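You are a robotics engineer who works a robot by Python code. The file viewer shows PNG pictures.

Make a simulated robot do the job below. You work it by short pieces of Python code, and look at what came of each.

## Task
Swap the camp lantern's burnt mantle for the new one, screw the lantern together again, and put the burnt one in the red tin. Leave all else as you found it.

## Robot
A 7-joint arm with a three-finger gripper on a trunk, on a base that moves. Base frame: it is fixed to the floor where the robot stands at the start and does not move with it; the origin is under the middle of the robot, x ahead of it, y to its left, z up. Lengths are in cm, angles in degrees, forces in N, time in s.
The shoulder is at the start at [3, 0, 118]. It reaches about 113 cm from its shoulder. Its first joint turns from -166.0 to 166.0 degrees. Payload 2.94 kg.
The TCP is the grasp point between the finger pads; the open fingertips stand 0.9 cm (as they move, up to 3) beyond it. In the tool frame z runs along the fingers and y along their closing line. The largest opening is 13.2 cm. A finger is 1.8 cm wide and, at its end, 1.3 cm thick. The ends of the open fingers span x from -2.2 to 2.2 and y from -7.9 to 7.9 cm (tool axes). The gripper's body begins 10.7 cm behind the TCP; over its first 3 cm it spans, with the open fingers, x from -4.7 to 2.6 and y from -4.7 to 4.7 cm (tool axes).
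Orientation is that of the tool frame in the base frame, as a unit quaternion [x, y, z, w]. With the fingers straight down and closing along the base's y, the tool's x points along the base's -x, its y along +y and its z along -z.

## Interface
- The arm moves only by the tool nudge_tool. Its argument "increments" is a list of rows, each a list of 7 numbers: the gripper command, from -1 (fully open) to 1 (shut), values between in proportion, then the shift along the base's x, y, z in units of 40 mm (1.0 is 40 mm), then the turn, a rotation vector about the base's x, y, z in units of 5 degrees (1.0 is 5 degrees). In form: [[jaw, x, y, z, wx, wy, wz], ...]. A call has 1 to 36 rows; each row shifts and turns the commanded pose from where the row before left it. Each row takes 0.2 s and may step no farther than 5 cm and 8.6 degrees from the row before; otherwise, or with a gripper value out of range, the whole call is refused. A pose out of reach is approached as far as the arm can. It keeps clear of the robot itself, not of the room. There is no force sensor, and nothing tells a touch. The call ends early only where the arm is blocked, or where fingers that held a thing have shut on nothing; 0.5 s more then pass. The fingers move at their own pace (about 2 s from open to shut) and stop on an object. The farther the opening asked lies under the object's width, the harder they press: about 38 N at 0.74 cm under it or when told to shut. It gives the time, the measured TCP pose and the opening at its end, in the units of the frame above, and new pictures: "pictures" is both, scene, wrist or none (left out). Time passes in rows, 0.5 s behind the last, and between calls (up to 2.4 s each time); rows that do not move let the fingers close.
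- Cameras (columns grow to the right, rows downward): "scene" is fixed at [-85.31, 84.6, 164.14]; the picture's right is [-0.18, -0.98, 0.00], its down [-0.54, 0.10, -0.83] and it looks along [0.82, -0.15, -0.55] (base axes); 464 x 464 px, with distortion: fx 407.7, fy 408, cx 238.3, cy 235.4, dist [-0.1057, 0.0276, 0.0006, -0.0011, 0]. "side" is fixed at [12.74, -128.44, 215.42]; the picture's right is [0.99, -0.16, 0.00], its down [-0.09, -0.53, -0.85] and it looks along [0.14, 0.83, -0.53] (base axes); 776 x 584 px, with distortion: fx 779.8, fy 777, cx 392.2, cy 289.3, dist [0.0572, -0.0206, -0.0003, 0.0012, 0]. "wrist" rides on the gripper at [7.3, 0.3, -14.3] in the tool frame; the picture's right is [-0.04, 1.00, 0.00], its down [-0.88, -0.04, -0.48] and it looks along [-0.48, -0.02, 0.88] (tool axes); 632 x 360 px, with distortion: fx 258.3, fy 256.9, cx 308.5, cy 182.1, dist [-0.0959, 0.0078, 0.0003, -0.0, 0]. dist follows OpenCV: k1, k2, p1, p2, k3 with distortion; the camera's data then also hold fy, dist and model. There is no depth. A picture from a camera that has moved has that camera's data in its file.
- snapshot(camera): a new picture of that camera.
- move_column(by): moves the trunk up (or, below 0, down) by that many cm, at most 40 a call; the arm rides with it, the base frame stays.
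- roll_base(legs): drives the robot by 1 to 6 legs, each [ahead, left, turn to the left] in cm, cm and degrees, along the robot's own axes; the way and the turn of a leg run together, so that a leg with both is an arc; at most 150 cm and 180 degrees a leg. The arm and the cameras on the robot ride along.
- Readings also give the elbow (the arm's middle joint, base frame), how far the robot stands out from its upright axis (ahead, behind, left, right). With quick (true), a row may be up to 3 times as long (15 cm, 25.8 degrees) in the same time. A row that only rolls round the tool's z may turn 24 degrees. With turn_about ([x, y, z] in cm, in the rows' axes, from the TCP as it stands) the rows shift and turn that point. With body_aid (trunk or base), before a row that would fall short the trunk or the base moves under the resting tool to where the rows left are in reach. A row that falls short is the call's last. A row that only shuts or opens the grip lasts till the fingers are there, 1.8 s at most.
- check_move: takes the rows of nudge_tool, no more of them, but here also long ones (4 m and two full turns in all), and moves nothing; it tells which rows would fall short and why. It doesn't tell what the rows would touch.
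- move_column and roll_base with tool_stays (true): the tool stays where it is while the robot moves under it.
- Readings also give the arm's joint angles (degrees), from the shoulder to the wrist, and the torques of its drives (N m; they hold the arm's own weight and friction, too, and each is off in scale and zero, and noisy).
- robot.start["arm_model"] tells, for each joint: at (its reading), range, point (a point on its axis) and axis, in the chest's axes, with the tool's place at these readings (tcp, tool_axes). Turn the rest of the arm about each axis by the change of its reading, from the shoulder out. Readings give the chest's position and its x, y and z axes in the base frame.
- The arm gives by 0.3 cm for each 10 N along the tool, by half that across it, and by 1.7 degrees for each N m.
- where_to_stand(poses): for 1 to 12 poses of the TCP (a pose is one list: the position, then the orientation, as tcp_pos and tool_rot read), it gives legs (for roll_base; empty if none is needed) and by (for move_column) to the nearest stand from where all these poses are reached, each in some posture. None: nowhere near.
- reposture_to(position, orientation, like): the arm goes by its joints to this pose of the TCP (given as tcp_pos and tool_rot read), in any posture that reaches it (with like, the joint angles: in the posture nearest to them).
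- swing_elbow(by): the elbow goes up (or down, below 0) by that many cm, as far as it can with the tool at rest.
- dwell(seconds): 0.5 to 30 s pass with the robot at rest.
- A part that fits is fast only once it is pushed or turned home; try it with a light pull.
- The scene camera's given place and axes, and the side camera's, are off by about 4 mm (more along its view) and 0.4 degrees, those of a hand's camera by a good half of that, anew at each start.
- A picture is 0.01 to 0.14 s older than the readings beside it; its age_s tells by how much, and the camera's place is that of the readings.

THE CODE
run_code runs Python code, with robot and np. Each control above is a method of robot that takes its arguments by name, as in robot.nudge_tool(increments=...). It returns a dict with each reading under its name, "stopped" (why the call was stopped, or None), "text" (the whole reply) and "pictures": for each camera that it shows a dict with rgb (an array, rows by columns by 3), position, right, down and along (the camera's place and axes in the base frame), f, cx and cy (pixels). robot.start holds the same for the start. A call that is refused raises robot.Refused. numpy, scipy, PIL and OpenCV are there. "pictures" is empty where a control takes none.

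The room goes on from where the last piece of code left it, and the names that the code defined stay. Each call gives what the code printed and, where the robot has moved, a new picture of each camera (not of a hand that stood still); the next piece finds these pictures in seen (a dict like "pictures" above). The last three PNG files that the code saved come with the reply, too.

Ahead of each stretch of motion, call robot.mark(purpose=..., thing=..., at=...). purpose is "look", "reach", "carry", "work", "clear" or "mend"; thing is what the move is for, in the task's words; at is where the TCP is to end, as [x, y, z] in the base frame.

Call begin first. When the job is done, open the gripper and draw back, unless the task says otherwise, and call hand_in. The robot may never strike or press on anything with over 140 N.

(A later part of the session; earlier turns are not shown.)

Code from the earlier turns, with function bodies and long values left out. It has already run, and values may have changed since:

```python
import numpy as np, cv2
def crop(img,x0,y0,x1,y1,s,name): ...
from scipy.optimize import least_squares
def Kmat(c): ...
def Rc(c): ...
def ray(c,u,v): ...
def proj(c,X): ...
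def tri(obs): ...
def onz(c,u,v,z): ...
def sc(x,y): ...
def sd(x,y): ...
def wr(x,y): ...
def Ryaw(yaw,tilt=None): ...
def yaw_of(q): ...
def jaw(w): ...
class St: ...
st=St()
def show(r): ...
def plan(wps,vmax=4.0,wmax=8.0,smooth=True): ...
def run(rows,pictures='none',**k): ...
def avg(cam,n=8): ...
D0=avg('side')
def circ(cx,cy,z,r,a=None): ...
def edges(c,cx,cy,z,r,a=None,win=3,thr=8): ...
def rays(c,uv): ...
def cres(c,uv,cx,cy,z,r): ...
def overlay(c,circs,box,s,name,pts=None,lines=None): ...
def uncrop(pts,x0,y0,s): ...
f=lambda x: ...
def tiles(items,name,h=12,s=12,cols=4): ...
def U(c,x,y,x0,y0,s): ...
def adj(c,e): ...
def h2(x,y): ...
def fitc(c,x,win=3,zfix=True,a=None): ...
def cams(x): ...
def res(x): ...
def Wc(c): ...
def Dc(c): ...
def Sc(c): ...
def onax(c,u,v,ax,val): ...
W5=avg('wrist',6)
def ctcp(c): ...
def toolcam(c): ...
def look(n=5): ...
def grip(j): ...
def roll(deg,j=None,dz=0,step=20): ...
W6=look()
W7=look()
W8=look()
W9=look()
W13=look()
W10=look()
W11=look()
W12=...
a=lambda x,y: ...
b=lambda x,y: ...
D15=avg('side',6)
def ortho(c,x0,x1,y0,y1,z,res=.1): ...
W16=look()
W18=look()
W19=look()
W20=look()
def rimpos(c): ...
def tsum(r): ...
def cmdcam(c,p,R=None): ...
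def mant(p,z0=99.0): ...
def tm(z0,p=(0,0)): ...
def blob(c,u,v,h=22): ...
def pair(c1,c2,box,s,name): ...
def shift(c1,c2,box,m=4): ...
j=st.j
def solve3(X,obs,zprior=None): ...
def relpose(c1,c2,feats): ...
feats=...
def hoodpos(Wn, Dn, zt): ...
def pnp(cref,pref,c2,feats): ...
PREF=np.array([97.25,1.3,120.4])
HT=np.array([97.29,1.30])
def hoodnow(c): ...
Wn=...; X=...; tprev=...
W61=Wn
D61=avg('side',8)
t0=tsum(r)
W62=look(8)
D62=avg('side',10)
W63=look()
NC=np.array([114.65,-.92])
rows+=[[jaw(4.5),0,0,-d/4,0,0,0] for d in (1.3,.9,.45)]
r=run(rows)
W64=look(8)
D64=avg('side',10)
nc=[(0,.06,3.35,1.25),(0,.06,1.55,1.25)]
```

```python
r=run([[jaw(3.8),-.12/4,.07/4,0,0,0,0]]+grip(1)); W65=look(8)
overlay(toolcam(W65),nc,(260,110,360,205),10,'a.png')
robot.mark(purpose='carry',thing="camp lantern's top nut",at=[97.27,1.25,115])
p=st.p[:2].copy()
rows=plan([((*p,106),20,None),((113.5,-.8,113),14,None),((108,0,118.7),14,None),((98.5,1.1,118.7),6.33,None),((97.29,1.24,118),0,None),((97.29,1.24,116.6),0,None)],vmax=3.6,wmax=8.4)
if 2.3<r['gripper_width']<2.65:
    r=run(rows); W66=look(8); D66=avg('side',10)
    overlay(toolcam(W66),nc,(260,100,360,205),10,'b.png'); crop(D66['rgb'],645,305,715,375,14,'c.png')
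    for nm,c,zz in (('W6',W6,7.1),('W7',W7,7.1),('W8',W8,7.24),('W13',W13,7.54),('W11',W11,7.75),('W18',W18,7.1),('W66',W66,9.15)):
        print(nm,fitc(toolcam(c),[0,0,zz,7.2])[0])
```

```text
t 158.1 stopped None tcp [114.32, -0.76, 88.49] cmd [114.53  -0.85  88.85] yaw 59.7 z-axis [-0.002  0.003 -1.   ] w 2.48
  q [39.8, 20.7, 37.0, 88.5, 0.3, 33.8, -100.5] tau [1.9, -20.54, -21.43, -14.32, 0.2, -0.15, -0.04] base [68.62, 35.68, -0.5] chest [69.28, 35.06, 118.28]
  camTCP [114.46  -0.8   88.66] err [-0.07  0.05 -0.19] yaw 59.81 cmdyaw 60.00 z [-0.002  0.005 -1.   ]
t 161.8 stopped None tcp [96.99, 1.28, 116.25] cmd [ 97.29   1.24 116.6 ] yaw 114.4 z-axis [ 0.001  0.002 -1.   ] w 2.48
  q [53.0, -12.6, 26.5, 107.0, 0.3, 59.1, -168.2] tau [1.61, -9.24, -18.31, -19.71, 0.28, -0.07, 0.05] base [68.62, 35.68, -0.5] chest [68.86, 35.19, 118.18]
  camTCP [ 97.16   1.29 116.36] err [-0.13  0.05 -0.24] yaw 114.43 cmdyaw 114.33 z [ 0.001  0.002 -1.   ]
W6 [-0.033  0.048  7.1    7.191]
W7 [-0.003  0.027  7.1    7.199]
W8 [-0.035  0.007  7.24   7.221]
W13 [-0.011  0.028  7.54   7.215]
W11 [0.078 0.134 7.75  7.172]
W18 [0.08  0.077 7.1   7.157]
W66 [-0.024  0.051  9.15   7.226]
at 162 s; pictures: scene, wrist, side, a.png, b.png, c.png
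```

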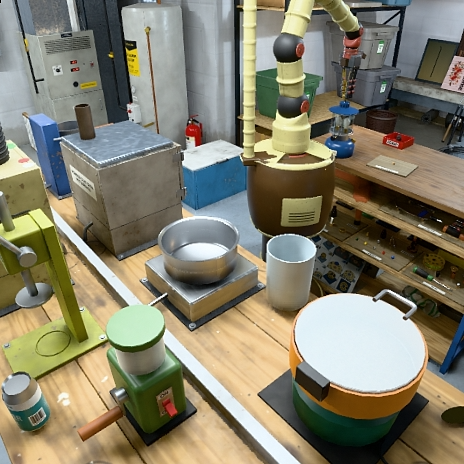

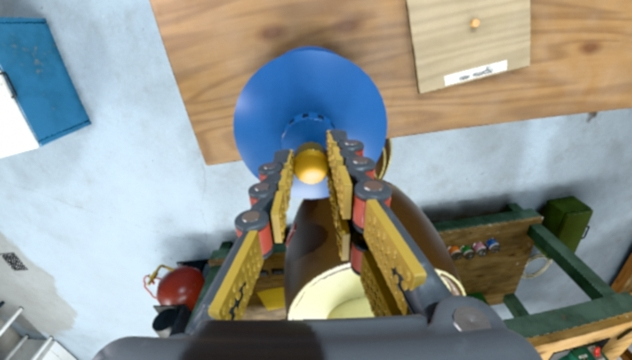

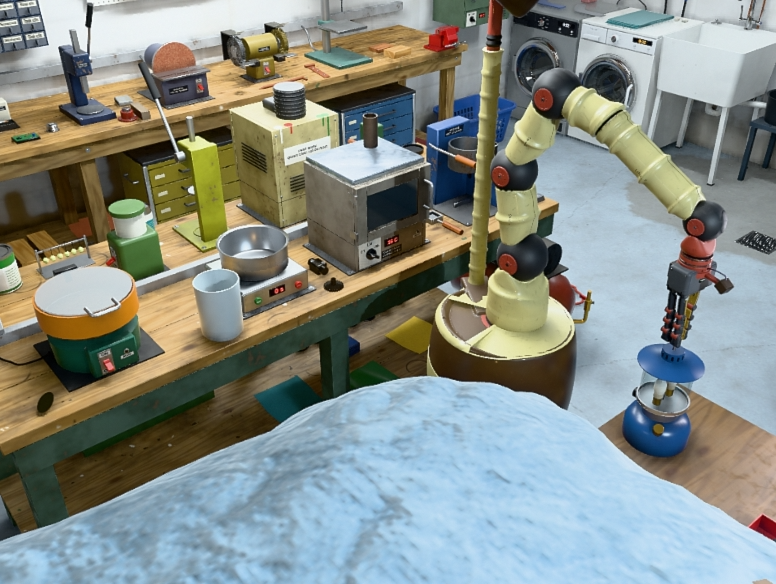

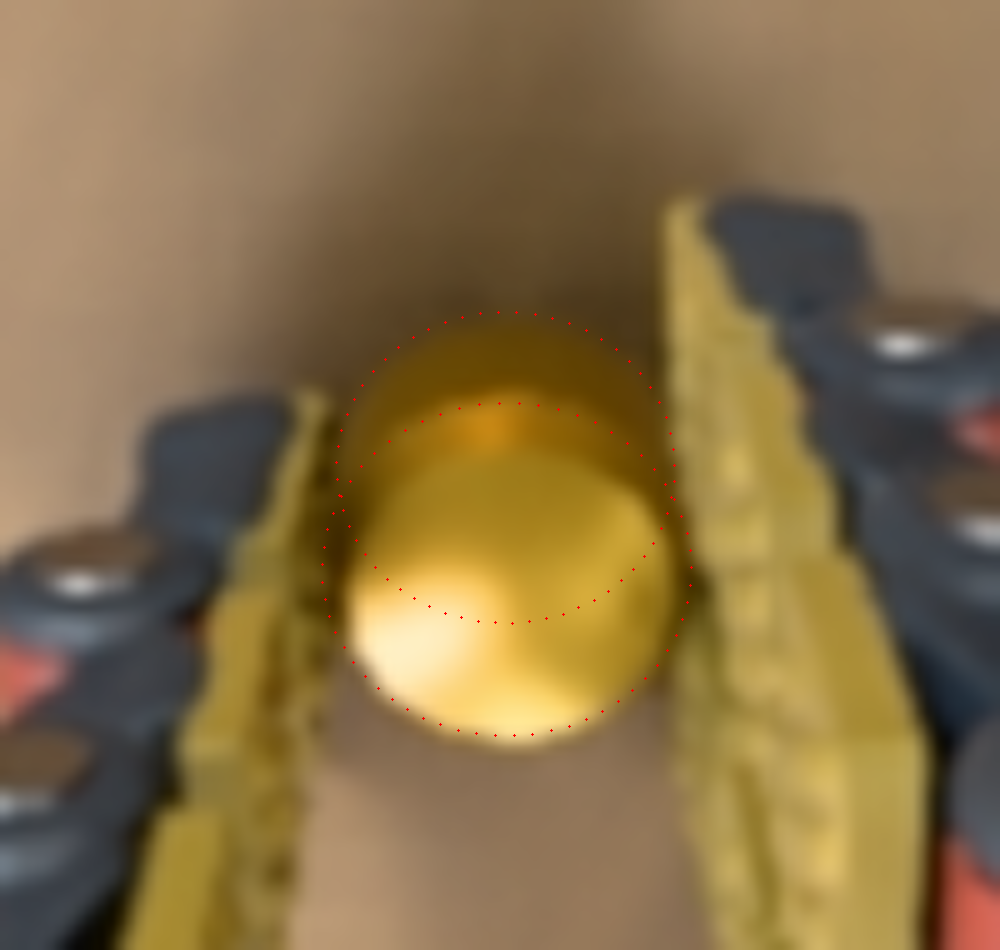

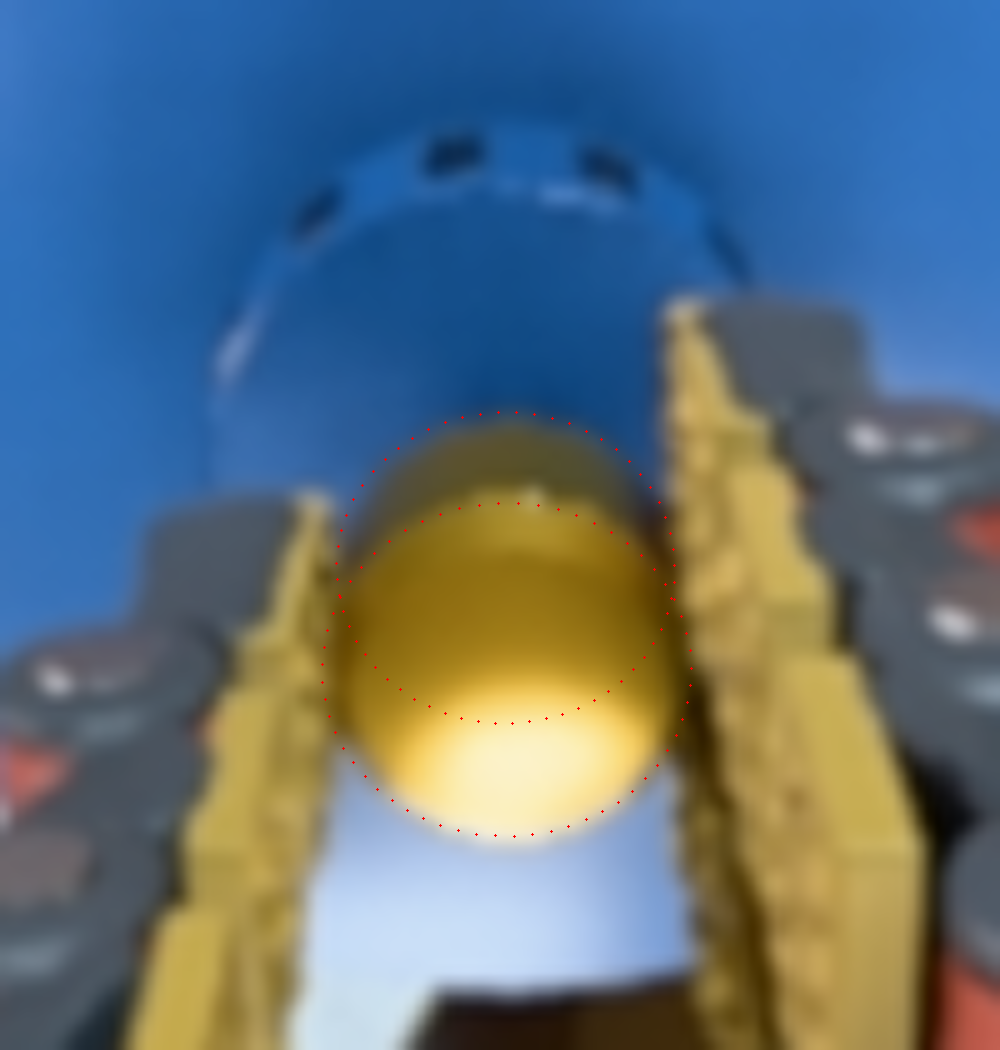

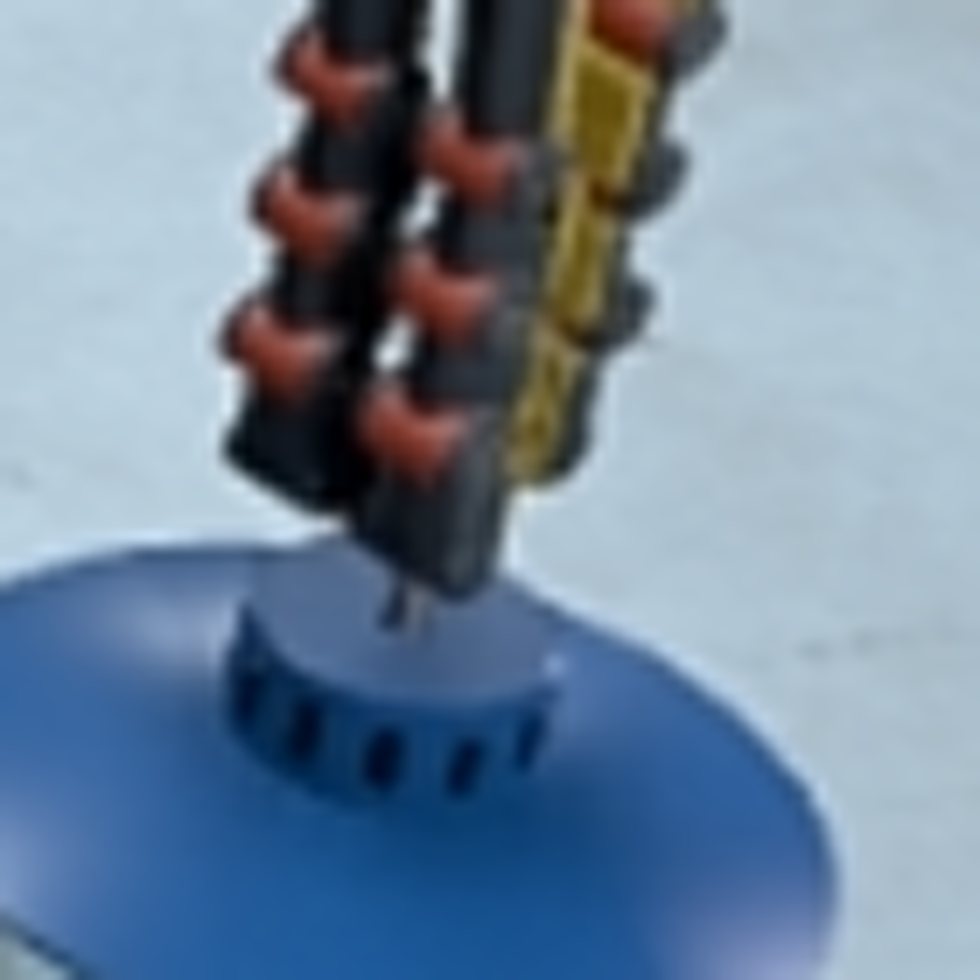

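```python
t0=tsum(r)
r=run([[1,0,0,-d/4,0,0,0] for d in (.4,.35,.25,.15)]); print(tsum(r)-t0); W67=look(); print(fitc(toolcam(W67),[0,0,8.0,7.2])[0])
if tsum(r)-t0<4:
    t0=tsum(r)
    r=run([[1,0,0,-d/4,0,0,0] for d in (.25,.17,.12)]); print(tsum(r)-t0); W68=look(); print(fitc(toolcam(W68),[0,0,7.55,7.2])[0])
    pair(W13,W68,(275,110,345,195),9,'a.png')
```

```text
t 162.7 stopped None tcp [97.03, 1.34, 115.87] cmd [ 97.29   1.24 115.45] yaw 114.5 z-axis [ 0.002 -0.001 -1.   ] w 2.48
  q [52.9, -12.5, 26.8, 107.2, 0.2, 58.3, -168.0] tau [0.57, -4.83, -11.6, -13.94, 0.37, -0.52, 0.02] base [68.62, 35.68, -0.5] chest [68.91, 35.17, 118.34]
16.89
  camTCP [ 97.23   1.4  116.1 ] err [-0.06  0.16  0.65] yaw 114.38 cmdyaw 114.33 z [ 0.002  0.001 -1.   ]
[0.234 0.006 8.    6.993]
at 163 s; pictures: scene, wrist, side
```

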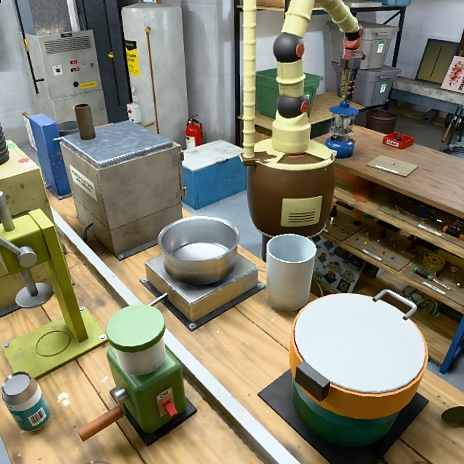

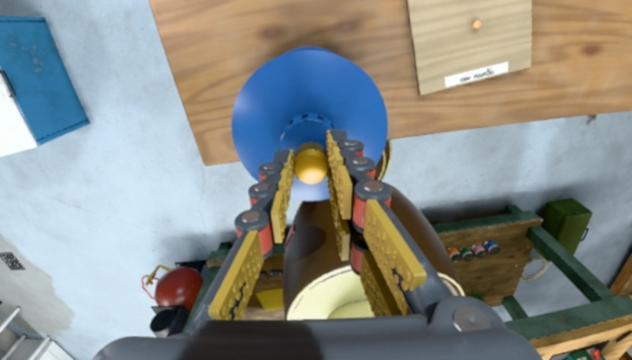

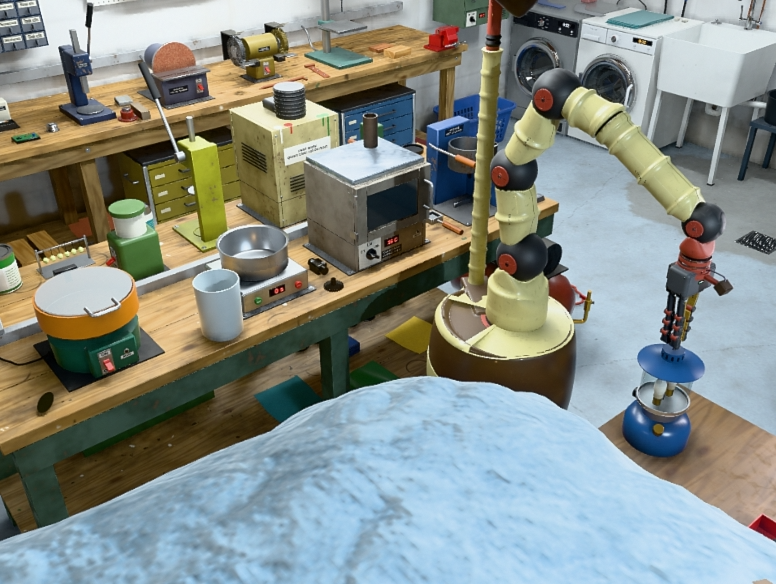

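```python
crop(W13['rgb'],0,0,632,360,2,'c.png')
feats2=[(421,93,85.9),(535,64,85.9),(447,79,85.9),(511,64,85.9),(202,168,85.3),(596,45,85.3),(87,123,0),(42,21,0),(34,146,25),(12,264,0),(592,116,0),(583,201,15),(546,205,15),(482,243,22),(455,249,22),(148,282,20),(420,20,85.9),(535,20,85.9)]
def nutfit(c):
    T=toolcam(c)
    e1=edges(T,0,.05,3.35,1.25,a=np.arange(-50,51,4),win=3,thr=4); e2=edges(T,0,.05,1.45,1.25,a=np.arange(130,231,4),win=3,thr=4)
    o1=least_squares(lambda y:cres(T,e1,y[0],y[1],3.35,1.25),[0,0],loss='cauchy',f_scale=.4).x
    o2=least_squares(lambda y:cres(T,e2,y[0],y[1],1.45,1.25),[0,0],loss='cauchy',f_scale=.4).x
    return o1,o2
for nm,c in (('W8',W8),('W9',W9),('W12',W12),('W13',W13),('W66',W66),('W67',W67)):
    p,R,n=pnp(W13,[97.22,1.22,114.88],c,feats2); o1,o2=nutfit(c)
    print(nm,p,R[:,2],n,'nut',o1,o2,'nut foot',p+R@np.r_[o1,3.35],'top',p+R@np.r_[o2,1.45])
    h=fitc(toolcam(c),[0,0,p[2]-107.346,7.2])[0]; print('     hood',p+R@h[:3],h[3])
pair(W13,W67,(275,110,345,195),9,'a.png'); pair(W18,W63,(275,125,345,205),9,'b.png')
```

```text
W8 [ 97.186   1.195 114.597] [-0.007  0.004 -1.   ] 17 nut [-0.013  0.043] [0.054 0.064] nut foot [ 97.12    1.204 111.248] top [ 97.14    1.126 113.147]
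     hood [ 97.116   1.257 107.347] 7.225070086290332
W9 [ 97.175   1.188 114.555] [-0.007  0.004 -1.   ] 18 nut [-0.018  0.049] [0.049 0.066] nut foot [ 97.101   1.198 111.205] top [ 97.125   1.122 113.105]
     hood [ 97.105   1.236 107.346] 7.207504174515627
W12 [ 97.238   1.213 114.878] [-0.006  0.004 -1.   ] 16 nut [0.051 0.058] [0.158 0.058] nut foot [ 97.186   1.156 111.528] top [ 97.24    1.05  113.428]
     hood [ 97.164   1.239 107.346] 7.2138037868125195
W13 [ 97.229   1.215 114.898] [-0.006  0.004 -1.   ] 18 nut [0.053 0.058] [0.157 0.056] nut foot [ 97.178   1.154 111.548] top [ 97.234   1.054 113.447]
     hood [ 97.154   1.243 107.347] 7.219569529849828
W66 [ 97.139   1.252 116.393] [ 0.002  0.003 -1.   ] 16 nut [-0.06   0.096] [0.036 0.107] nut foot [ 97.034   1.277 113.043] top [ 97.059   1.179 114.943]
     hood [ 97.114   1.25  107.346] 7.194807758354811
W67 [ 97.1     1.271 116.004] [ 0.003  0.    -1.   ] 18 nut [-0.058  0.083] [0.029 0.099] nut foot [ 97.009   1.291 112.654] top [ 97.025   1.205 114.554]
     hood [ 97.137   1.252 107.346] 7.19758478793575
at 163 s; pictures: c.png, a.png, b.png
```

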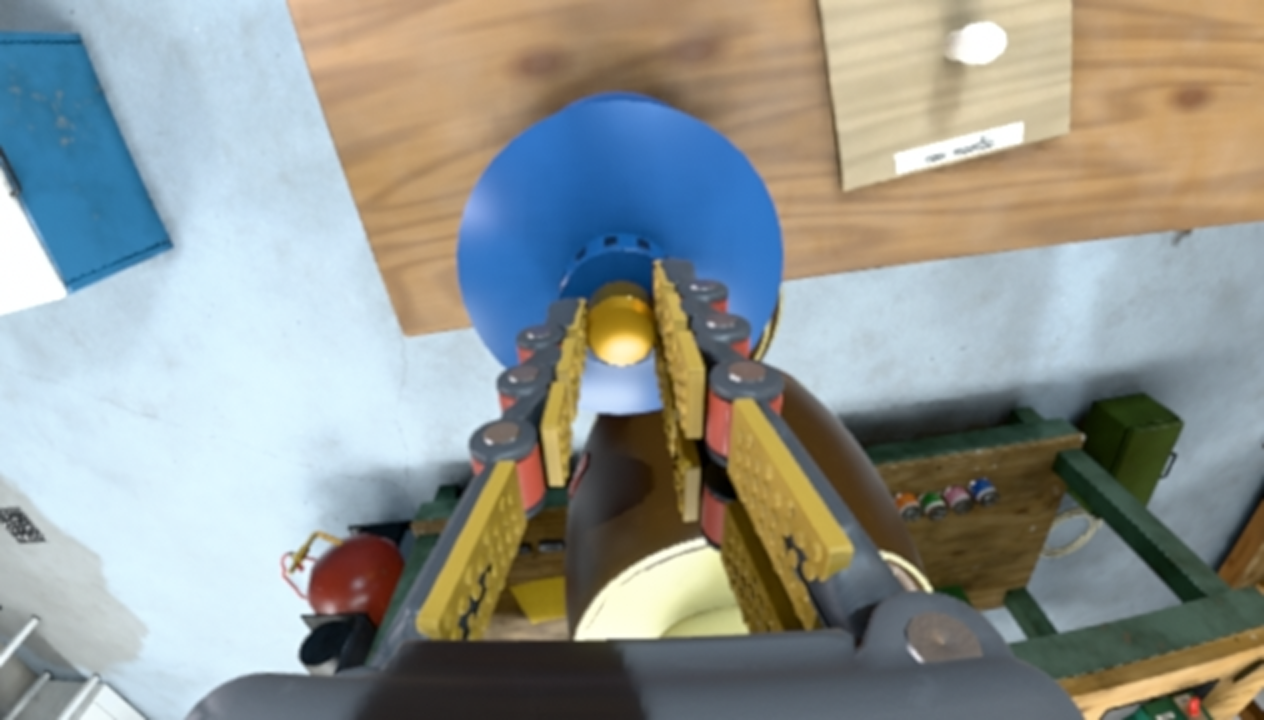

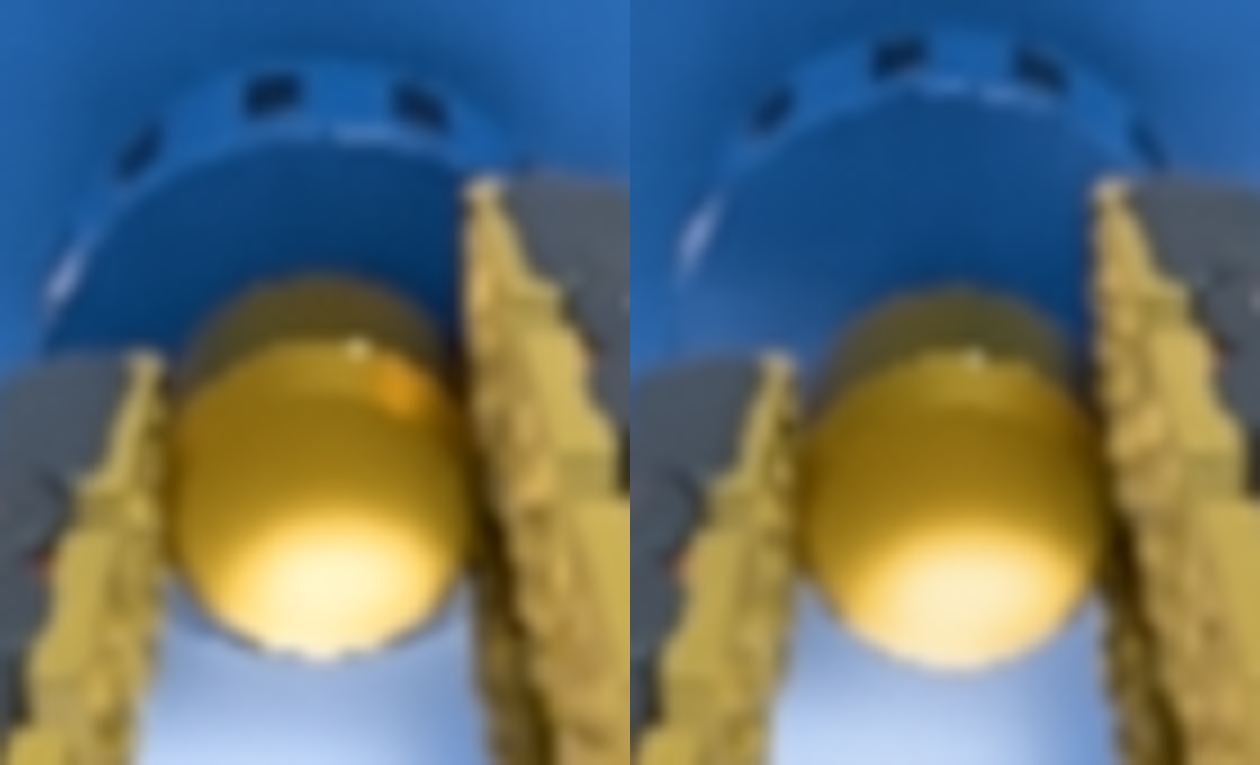

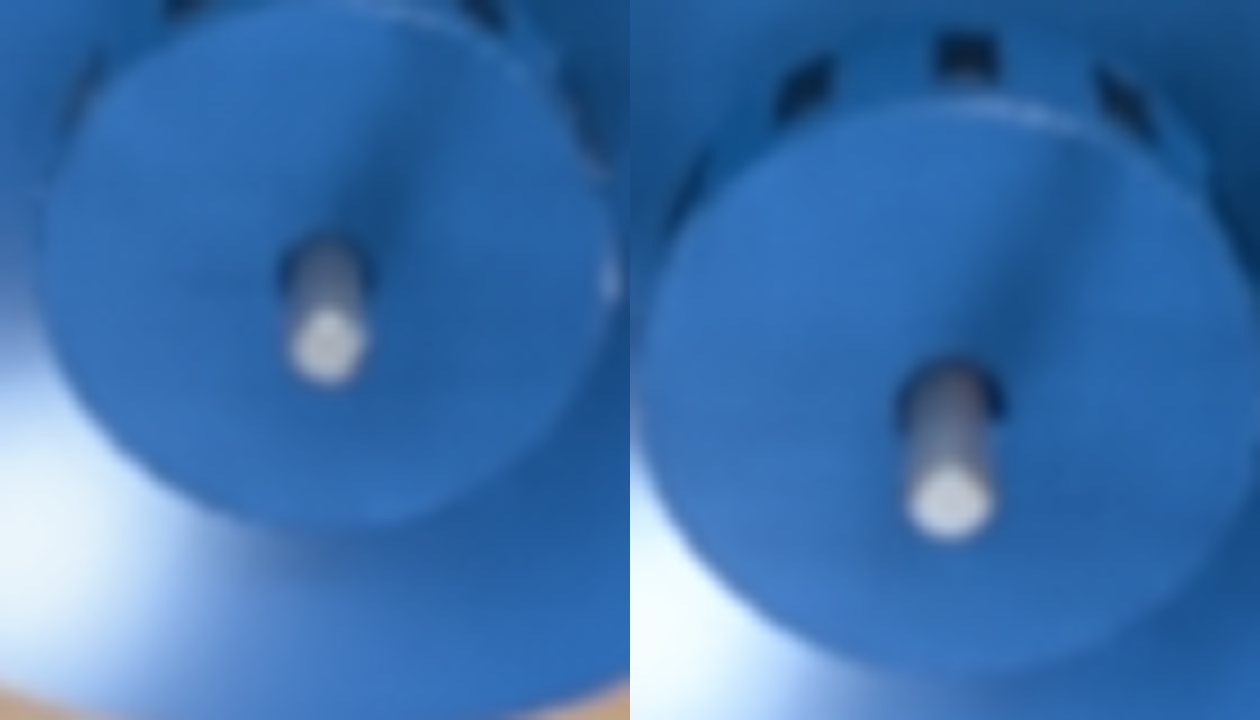

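```python
NT=np.array([97.15,1.18])
def nutnow(c):
    p,R,n=pnp(W13,[97.22,1.22,114.88],c,feats2); o1,o2=nutfit(c); X=p+R@np.r_[o1,3.35]; h=fitc(toolcam(c),[0,0,p[2]-107.346,7.2])[0]
    print('   hand',p,n,'nut foot',X,'hood',p+R@h[:3]); return X
robot.mark(purpose='mend',thing="camp lantern's top nut",at=[97.4,1.15,115])
r=run([[1,0,0,.6/4,0,0,0],[1,.13/4,-.1/4,.25/4,0,0,0]]); W68=look(8); X=nutnow(W68)
```

```text
t 163.5 stopped None tcp [97.13, 1.22, 116.2] cmd [ 97.42   1.14 116.3 ] yaw 114.4 z-axis [ 0.     0.004 -1.   ] w 2.48
  q [53.0, -12.3, 26.6, 106.8, 0.3, 58.9, -168.1] tau [2.14, -9.85, -18.17, -19.28, 0.22, -0.16, -0.06] base [68.62, 35.67, -0.5] chest [68.98, 35.24, 118.25]
  camTCP [ 97.2    1.25 116.21] err [-0.22  0.11 -0.09] yaw 114.38 cmdyaw 114.33 z [ 0.003  0.004 -1.   ]
   hand [ 97.241   1.086 116.186] 16 nut foot [ 97.136   1.122 112.835] hood [ 97.084   1.241 107.346]
at 164 s; pictures: scene, wrist, side
```

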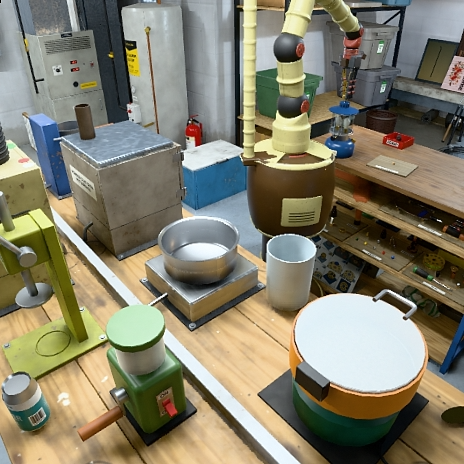

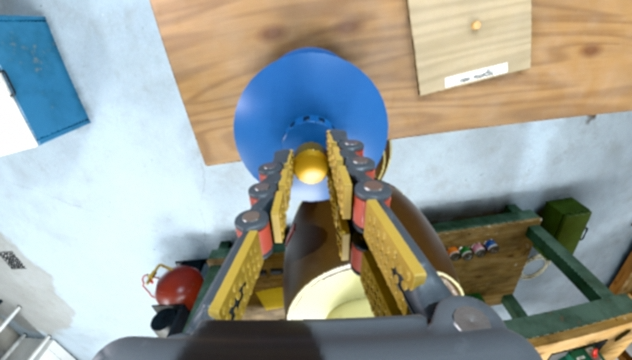

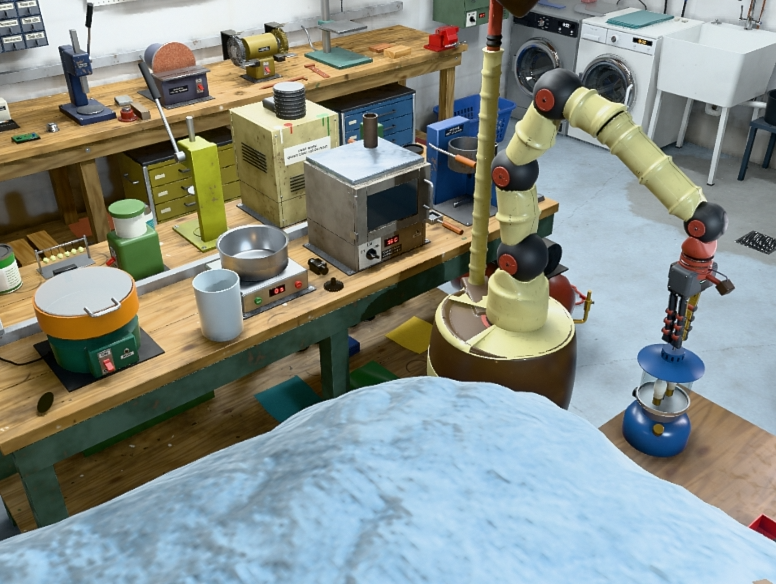

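```python
t0=tsum(r)
r=run([[1,0,.02/4,-.2/4,0,0,0],[1,0,0,-.15/4,0,0,0],[1,0,0,-.12/4,0,0,0]]); print(tsum(r)-t0); W69=look(); X=nutnow(W69)
if tsum(r)-t0<4:
    t0=tsum(r)
    r=run([[1,0,0,-d/4,0,0,0] for d in (.3,.3,.2,.12)]); print(tsum(r)-t0); W70=look(); X=nutnow(W70)
```

```text
t 164.4 stopped None tcp [97.09, 1.24, 115.51] cmd [ 97.42   1.16 115.83] yaw 114.4 z-axis [-0.001  0.003 -1.   ] w 2.48
  q [52.8, -12.1, 26.9, 107.0, 0.2, 58.2, -168.0] tau [1.11, -9.42, -17.85, -19.16, 0.24, -0.32, 0.01] base [68.62, 35.68, -0.5] chest [68.96, 35.24, 118.25]
0.8699999999999974
  camTCP [ 97.28   1.06 115.73] err [-0.14 -0.1  -0.1 ] yaw 114.36 cmdyaw 114.33 z [ 0.001  0.003 -1.   ]
   hand [ 97.325   1.108 115.738] 18 nut foot [ 97.234   1.143 112.387] hood [ 97.135   1.273 107.346]
t 165.5 stopped None tcp [97.27, 1.15, 114.78] cmd [ 97.42   1.16 114.91] yaw 114.4 z-axis [-0.001  0.003 -1.   ] w 2.48
  q [52.9, -11.8, 27.4, 107.3, 0.2, 57.2, -168.0] tau [0.59, -9.67, -17.68, -18.69, 0.38, -0.68, 0.04] base [68.62, 35.68, -0.5] chest [68.9, 35.15, 118.22]
0.39000000000000057
  camTCP [ 97.29   1.2  114.98] err [-0.13  0.04  0.07] yaw 114.38 cmdyaw 114.33 z [ 0.002  0.005 -1.   ]
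   hand [ 97.266   1.104 114.923] 18 nut foot [ 97.172   1.136 111.573] hood [ 97.114   1.28  107.346]
at 166 s; pictures: scene, wrist, side
```

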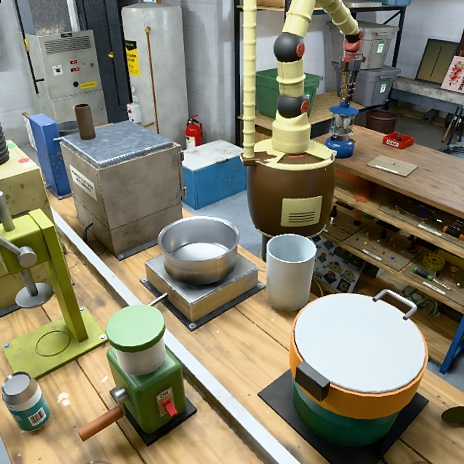

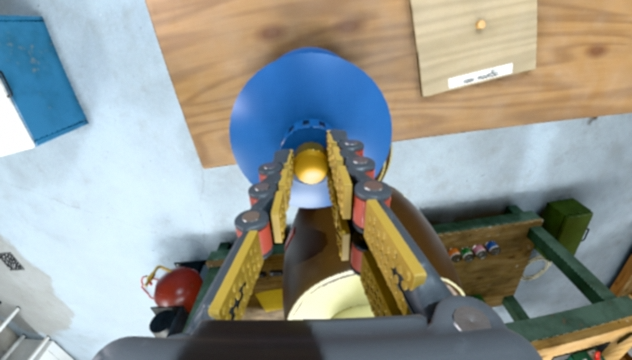

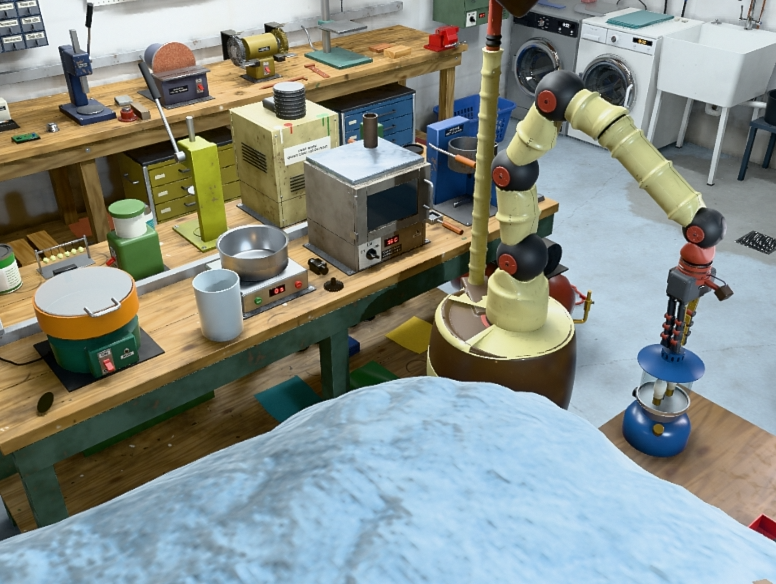

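```python
robot.mark(purpose='work',thing="camp lantern's top nut",at=[97.32,1.22,114.5])
r=run([[1,0,0,-.15/4,0,0,0]]); print(tsum(r)); W71=look(); X=nutnow(W71)
rows=[[1,-.03/4,.02/4,0,0,0,-8/5]]*3+roll(-312,dz=-.13,step=21)
r=run(rows); print(tsum(r)); W72=look(); D72=avg('side',8)
def depth(c):
    # hand height over the hood rim from the rim's apparent size
    T=toolcam(c); h,e=fitc(T,[0,0,7.3,7.2]); return ((7.3-T['position'][2])*7.2/h[3]+T['position'][2]).round(3)
print([depth(c) for c in (W5,W6,W10,W71,W72)], hoodpos(W72,D72,107.346))
pair(D0,D72,(618,330,712,460),7,'a.png')
```

```text
t 165.9 stopped None tcp [97.27, 1.16, 114.78] cmd [ 97.42   1.16 114.76] yaw 114.4 z-axis [-0.001  0.003 -1.   ] w 2.48
  q [52.8, -11.8, 27.5, 107.3, 0.2, 57.1, -167.9] tau [0.69, -7.27, -15.13, -17.28, 0.57, -0.73, -0.01] base [68.62, 35.68, -0.5] chest [68.88, 35.17, 118.22]
-39.68
  camTCP [ 97.29   1.2  114.98] err [-0.13  0.04  0.22] yaw 114.39 cmdyaw 114.33 z [ 0.002  0.004 -1.   ]
   hand [ 97.261   1.107 114.909] 18 nut foot [ 97.162   1.135 111.559] hood [ 97.109   1.273 107.346]
t 170.0 stopped None tcp [97.26, 1.19, 114.68] cmd [ 97.33   1.22 114.63] yaw 138.2 z-axis [ 0.001  0.002 -1.   ] w 2.48
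  q [52.9, -11.8, 27.3, 107.7, 0.3, 56.8, 168.2] tau [2.22, -7.37, -15.1, -16.24, 0.29, 0.08, 0.0] base [68.62, 35.67, -0.5] chest [68.93, 35.15, 118.22]
-38.709999999999994
  camTCP [ 97.34   1.17 114.74] err [ 0.01 -0.05  0.11] yaw 138.23 cmdyaw 138.33 z [ 0.004  0.001 -1.   ]
[np.float64(7.139), np.float64(7.129), np.float64(7.597), np.float64(7.507), np.float64(7.463)] [ 97.225   1.248 107.346   7.238]
at 170 s; pictures: scene, wrist, side, a.png
```

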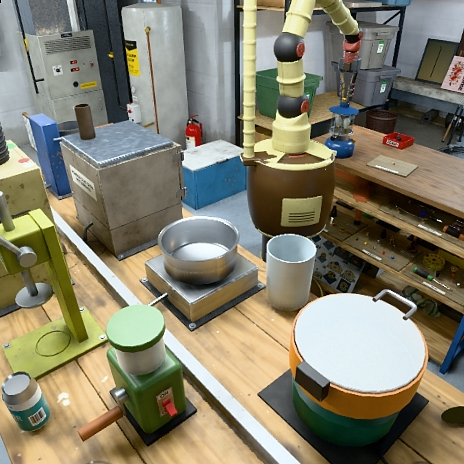

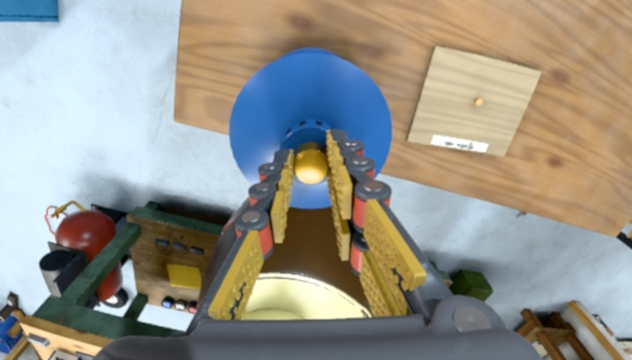

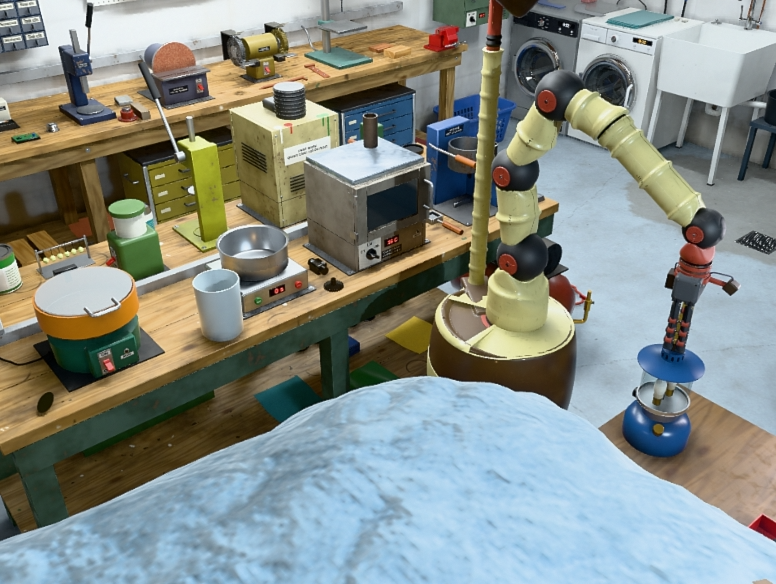

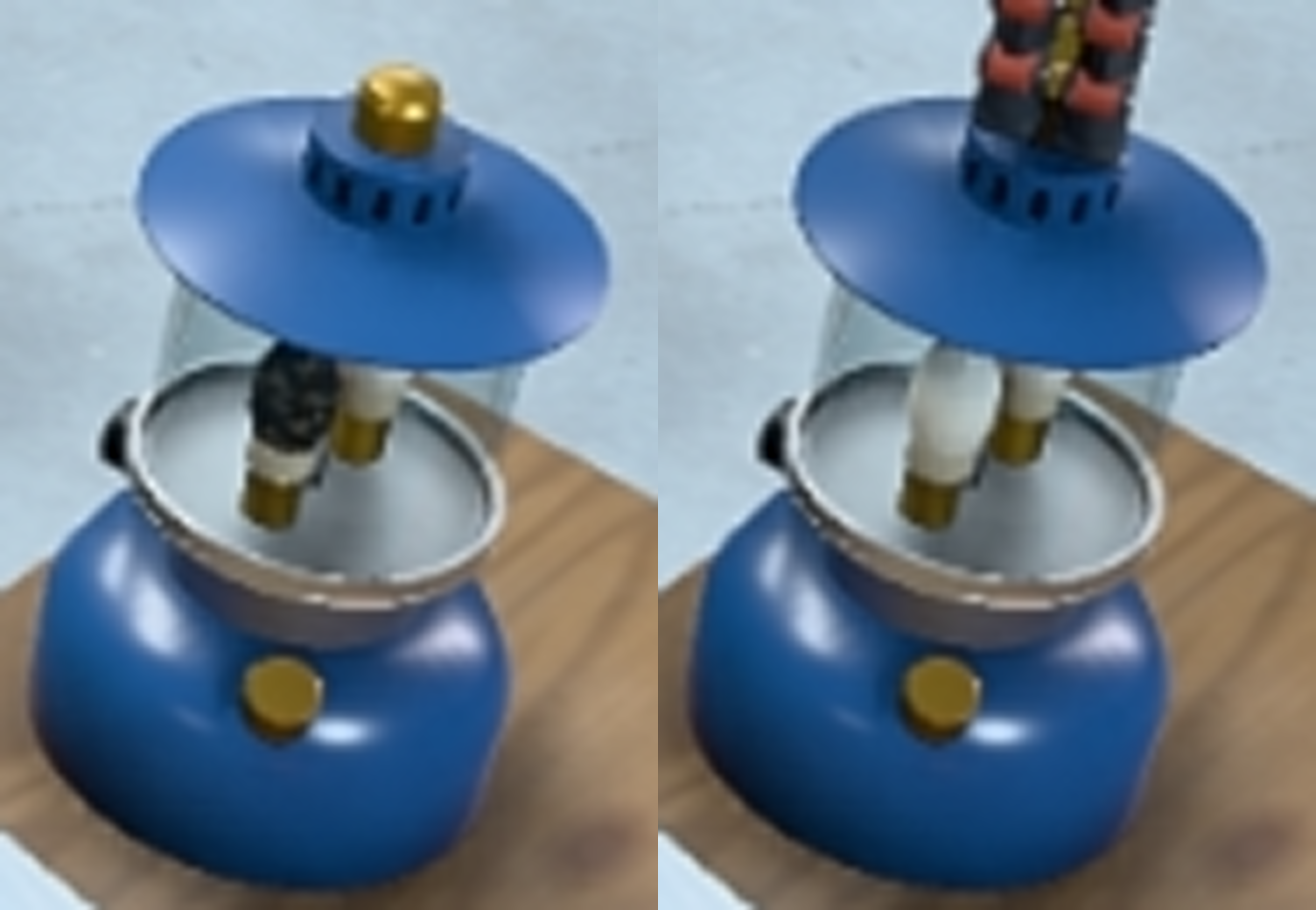

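```python
r=run([[1,0,0,.2/4,0,0,0],[1,0,0,.17/4,0,0,0]]); print(tsum(r)); W73=look(); print(depth(W73))
if tsum(r)<-49.5:
    r=run([[1,0,0,-.17/4,0,0,0]]+grip(jaw(3.8))+roll(336,j=jaw(3.8),step=22.5)+grip(1)); W74=look(); print(tsum(r),depth(W74),nutfit(W74))
    r=run(roll(-336,dz=-.17,step=21)); W75=look(); print(tsum(r),depth(W75),nutfit(W75)); D75=avg('side',8)
    print(shift(D0,D75,(650,420,668,438)))
```

```text
t 170.5 stopped None tcp [97.26, 1.19, 114.69] cmd [ 97.33   1.22 115.  ] yaw 138.2 z-axis [ 0.001  0.002 -1.   ] w 2.48
  q [52.9, -12.0, 27.2, 107.8, 0.3, 56.8, 168.1] tau [3.31, -10.76, -18.98, -18.38, -0.47, 0.92, -0.01] base [68.62, 35.68, -0.5] chest [69.11, 35.14, 118.23]
-48.120000000000005
  camTCP [ 97.34   1.17 114.74] err [ 0.01 -0.05 -0.26] yaw 138.20 cmdyaw 138.33 z [ 0.005  0.002 -1.   ]
7.455
at 171 s; pictures: scene, wrist, side
```

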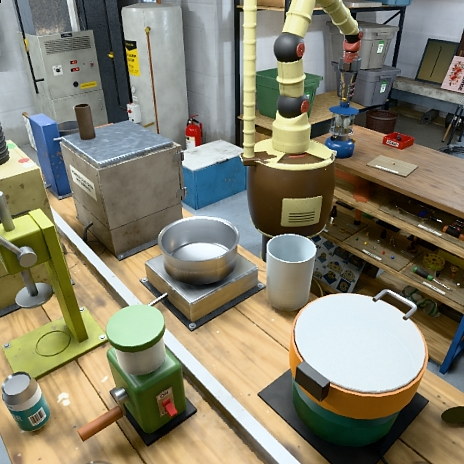

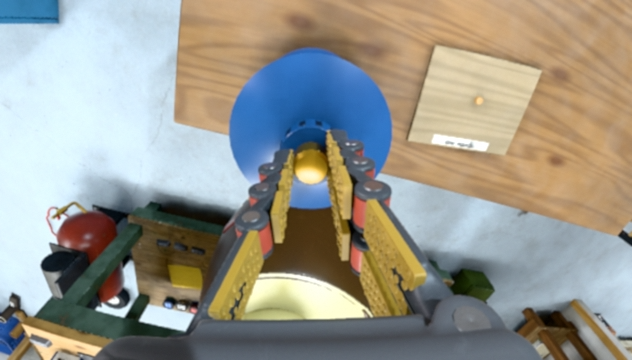

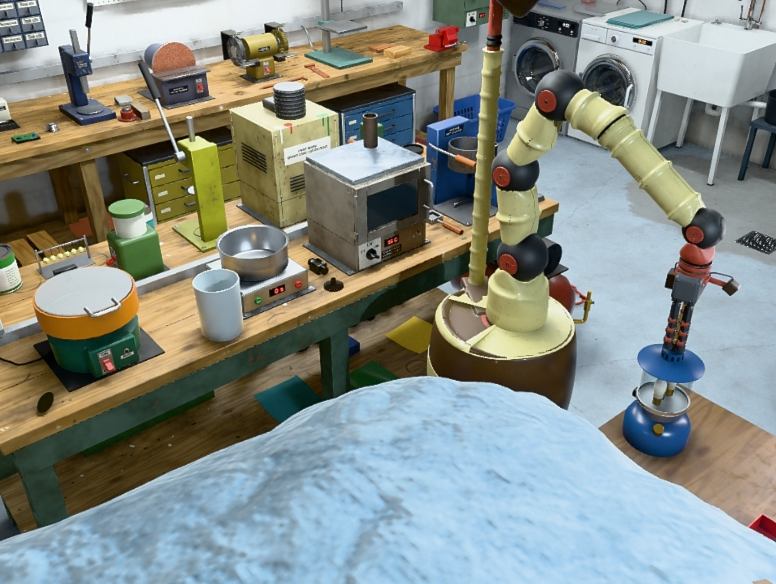

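```python
r=run([[1,0,0,-.12/4,0,0,0]]+grip(jaw(3.8))+roll(336,j=jaw(3.8),step=22.5)+grip(1)); W74=look(); print(tsum(r),depth(W74),nutfit(W74)); nutnow(W74)
r=run(roll(-336,dz=-.2,step=21)); W75=look(); print(tsum(r),depth(W75),nutfit(W75)); D75=avg('side',8)
print(shift(D0,D75,(650,420,668,438)))
```

```text
t 175.8 stopped None tcp [97.0, 1.3, 114.65] cmd [ 97.33   1.22 114.88] yaw 114.2 z-axis [ 0.006  0.001 -1.   ] w 2.48
  q [53.0, -12.0, 27.1, 108.0, 0.5, 56.6, -168.2] tau [2.79, -9.98, -17.93, -18.68, -0.24, -0.09, -0.07] base [68.62, 35.68, -0.5] chest [69.05, 35.24, 118.27]
  camTCP [ 97.41   1.35 114.73] err [ 0.08  0.13 -0.15] yaw 114.31 cmdyaw 114.33 z [ 0.005  0.003 -1.   ]
-46.59 7.404 (array([0.054, 0.109]), array([0.154, 0.113]))
   hand [ 97.234   1.238 114.787] 16 nut foot [ 97.175   1.151 111.437] hood [ 97.118   1.269 107.346]
t 179.5 stopped None tcp [97.19, 1.37, 114.42] cmd [ 97.33   1.22 114.68] yaw 138.4 z-axis [ 0.003  0.007 -1.   ] w 2.48
  q [53.0, -11.5, 27.0, 107.9, 0.5, 56.8, 167.9] tau [1.7, -9.35, -17.76, -19.34, -0.19, -0.89, -0.08] base [68.62, 35.68, -0.5] chest [69.0, 35.27, 118.27]
  camTCP [ 97.28   1.34 114.6 ] err [-0.05  0.12 -0.08] yaw 138.20 cmdyaw 138.33 z [ 0.004  0.007 -1.   ]
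-46.45 7.323 (array([0.053, 0.113]), array([0.148, 0.113]))
(array([0.125, 0.   ]), 0.99)
at 179 s; pictures: scene, wrist, side
```

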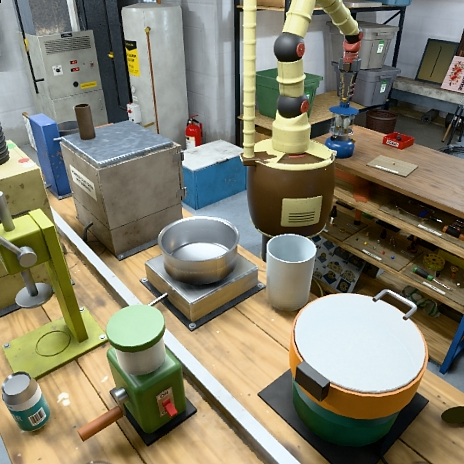

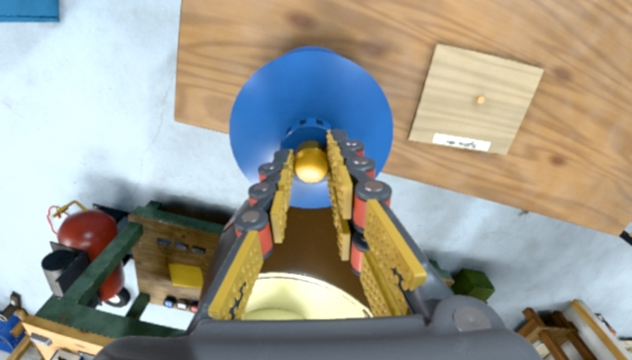

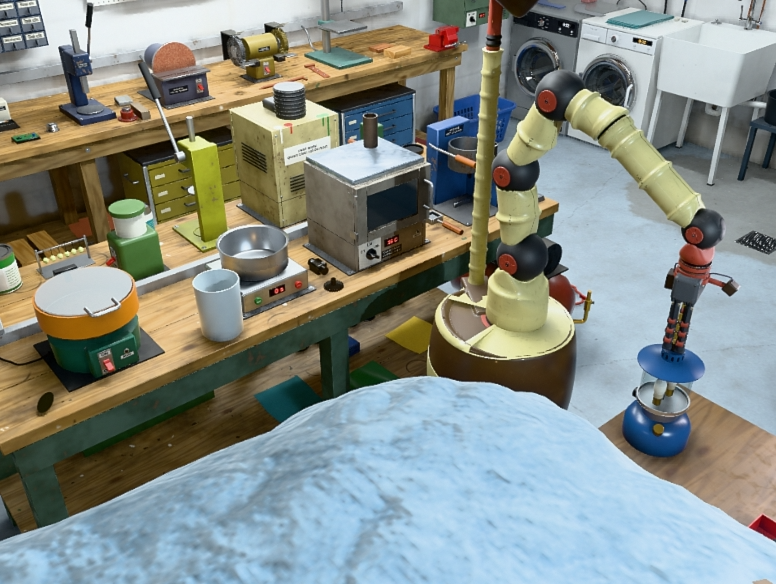

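```python
def capshift():
    D=avg('side',6); s=shift(D0,D,(650,420,668,438),m=9); return s[0],D
def status(r):
    s,D=capshift(); lag=(yaw_of(r['tool_rot'])-yaw_of(st.R.as_quat())+180)%360-180
    print('   tau7',r['joint torques'][6],'lag %.2f'%lag,'cap',s,'tsum %.1f'%tsum(r)); return abs(r['joint torques'][6])>.22 or np.abs(s).max()>.6
r=run(grip(jaw(3.8))+roll(336,j=jaw(3.8),step=22.5)+grip(1)); W76=look(); print(tsum(r),depth(W76),nutfit(W76)); nutnow(W76)
r=run(roll(-294,dz=-.16,step=21)); total=672+294; done=status(r)
for a_ in (21,21):
    if done: break
    r=run(roll(-a_,dz=-.01,step=21)); total+=a_; done=status(r)
W77=look(8); print(total,done,depth(W77),nutfit(W77),depth(W6),nutfit(W6))
pair(W6,W77,(275,110,345,195),9,'a.png')
```

```text
t 184.6 stopped None tcp [97.06, 1.28, 114.49] cmd [ 97.33   1.22 114.68] yaw 114.5 z-axis [ 0.002  0.003 -1.   ] w 2.43
  q [53.0, -11.5, 26.8, 108.1, 0.3, 56.6, -168.2] tau [1.33, -9.54, -18.0, -19.15, 0.25, -0.19, 0.0] base [68.62, 35.68, -0.5] chest [69.01, 35.22, 118.27]
  camTCP [ 97.15   1.18 114.59] err [-0.18 -0.04 -0.09] yaw 114.53 cmdyaw 114.33 z [ 0.003  0.004 -1.   ]
-46.69 7.295 (array([-0.007,  0.066]), array([0.076, 0.056]))
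   hand [ 97.212   1.18  114.638] 17 nut foot [ 97.16    1.171 111.288] hood [ 97.12    1.266 107.346]
t 187.8 stopped None tcp [97.13, 1.2, 114.39] cmd [ 97.33   1.22 114.52] yaw -180.0 z-axis [ 0.006  0.    -1.   ] w 2.43
  q [53.0, -11.7, 26.8, 108.5, 0.3, 56.1, 126.1] tau [3.16, -9.18, -16.81, -17.38, -0.71, 0.04, 0.0] base [68.63, 35.68, -0.5] chest [69.09, 35.27, 118.27]
   tau7 0.0 lag -0.33 cap [0.125 0.   ] tsum -43.4
t 188.5 stopped None tcp [97.13, 1.19, 114.39] cmd [ 97.33   1.22 114.51] yaw 159.0 z-axis [ 0.001 -0.004 -1.   ] w 2.43
  q [52.8, -11.7, 26.8, 108.5, 0.1, 56.1, 147.5] tau [2.63, -9.29, -16.54, -16.94, -0.44, 0.31, 0.03] base [68.62, 35.68, -0.5] chest [69.08, 35.23, 118.28]
   tau7 0.03 lag -0.31 cap [0.125 0.   ] tsum -42.8
t 189.0 stopped None tcp [97.13, 1.18, 114.38] cmd [ 97.33   1.22 114.5 ] yaw 138.3 z-axis [ 0.    -0.004 -1.   ] w 2.43
  q [52.8, -11.7, 26.8, 108.5, -0.1, 56.1, 168.5] tau [2.51, -9.48, -16.47, -16.86, -0.61, 0.25, 0.0] base [68.62, 35.68, -0.5] chest [69.08, 35.22, 118.28]
   tau7 0.0 lag -0.06 cap [0.125 0.   ] tsum -42.8
  camTCP [ 97.17   1.24 114.47] err [-0.16  0.02 -0.03] yaw 138.23 cmdyaw 138.33 z [ 0.    -0.004 -1.   ]
1008 False 7.182 (array([-0.026,  0.049]), array([0.076, 0.056])) 7.129 (array([-0.041,  0.067]), array([0.024, 0.042]))
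at 189 s; pictures: scene, wrist, side, a.png
```

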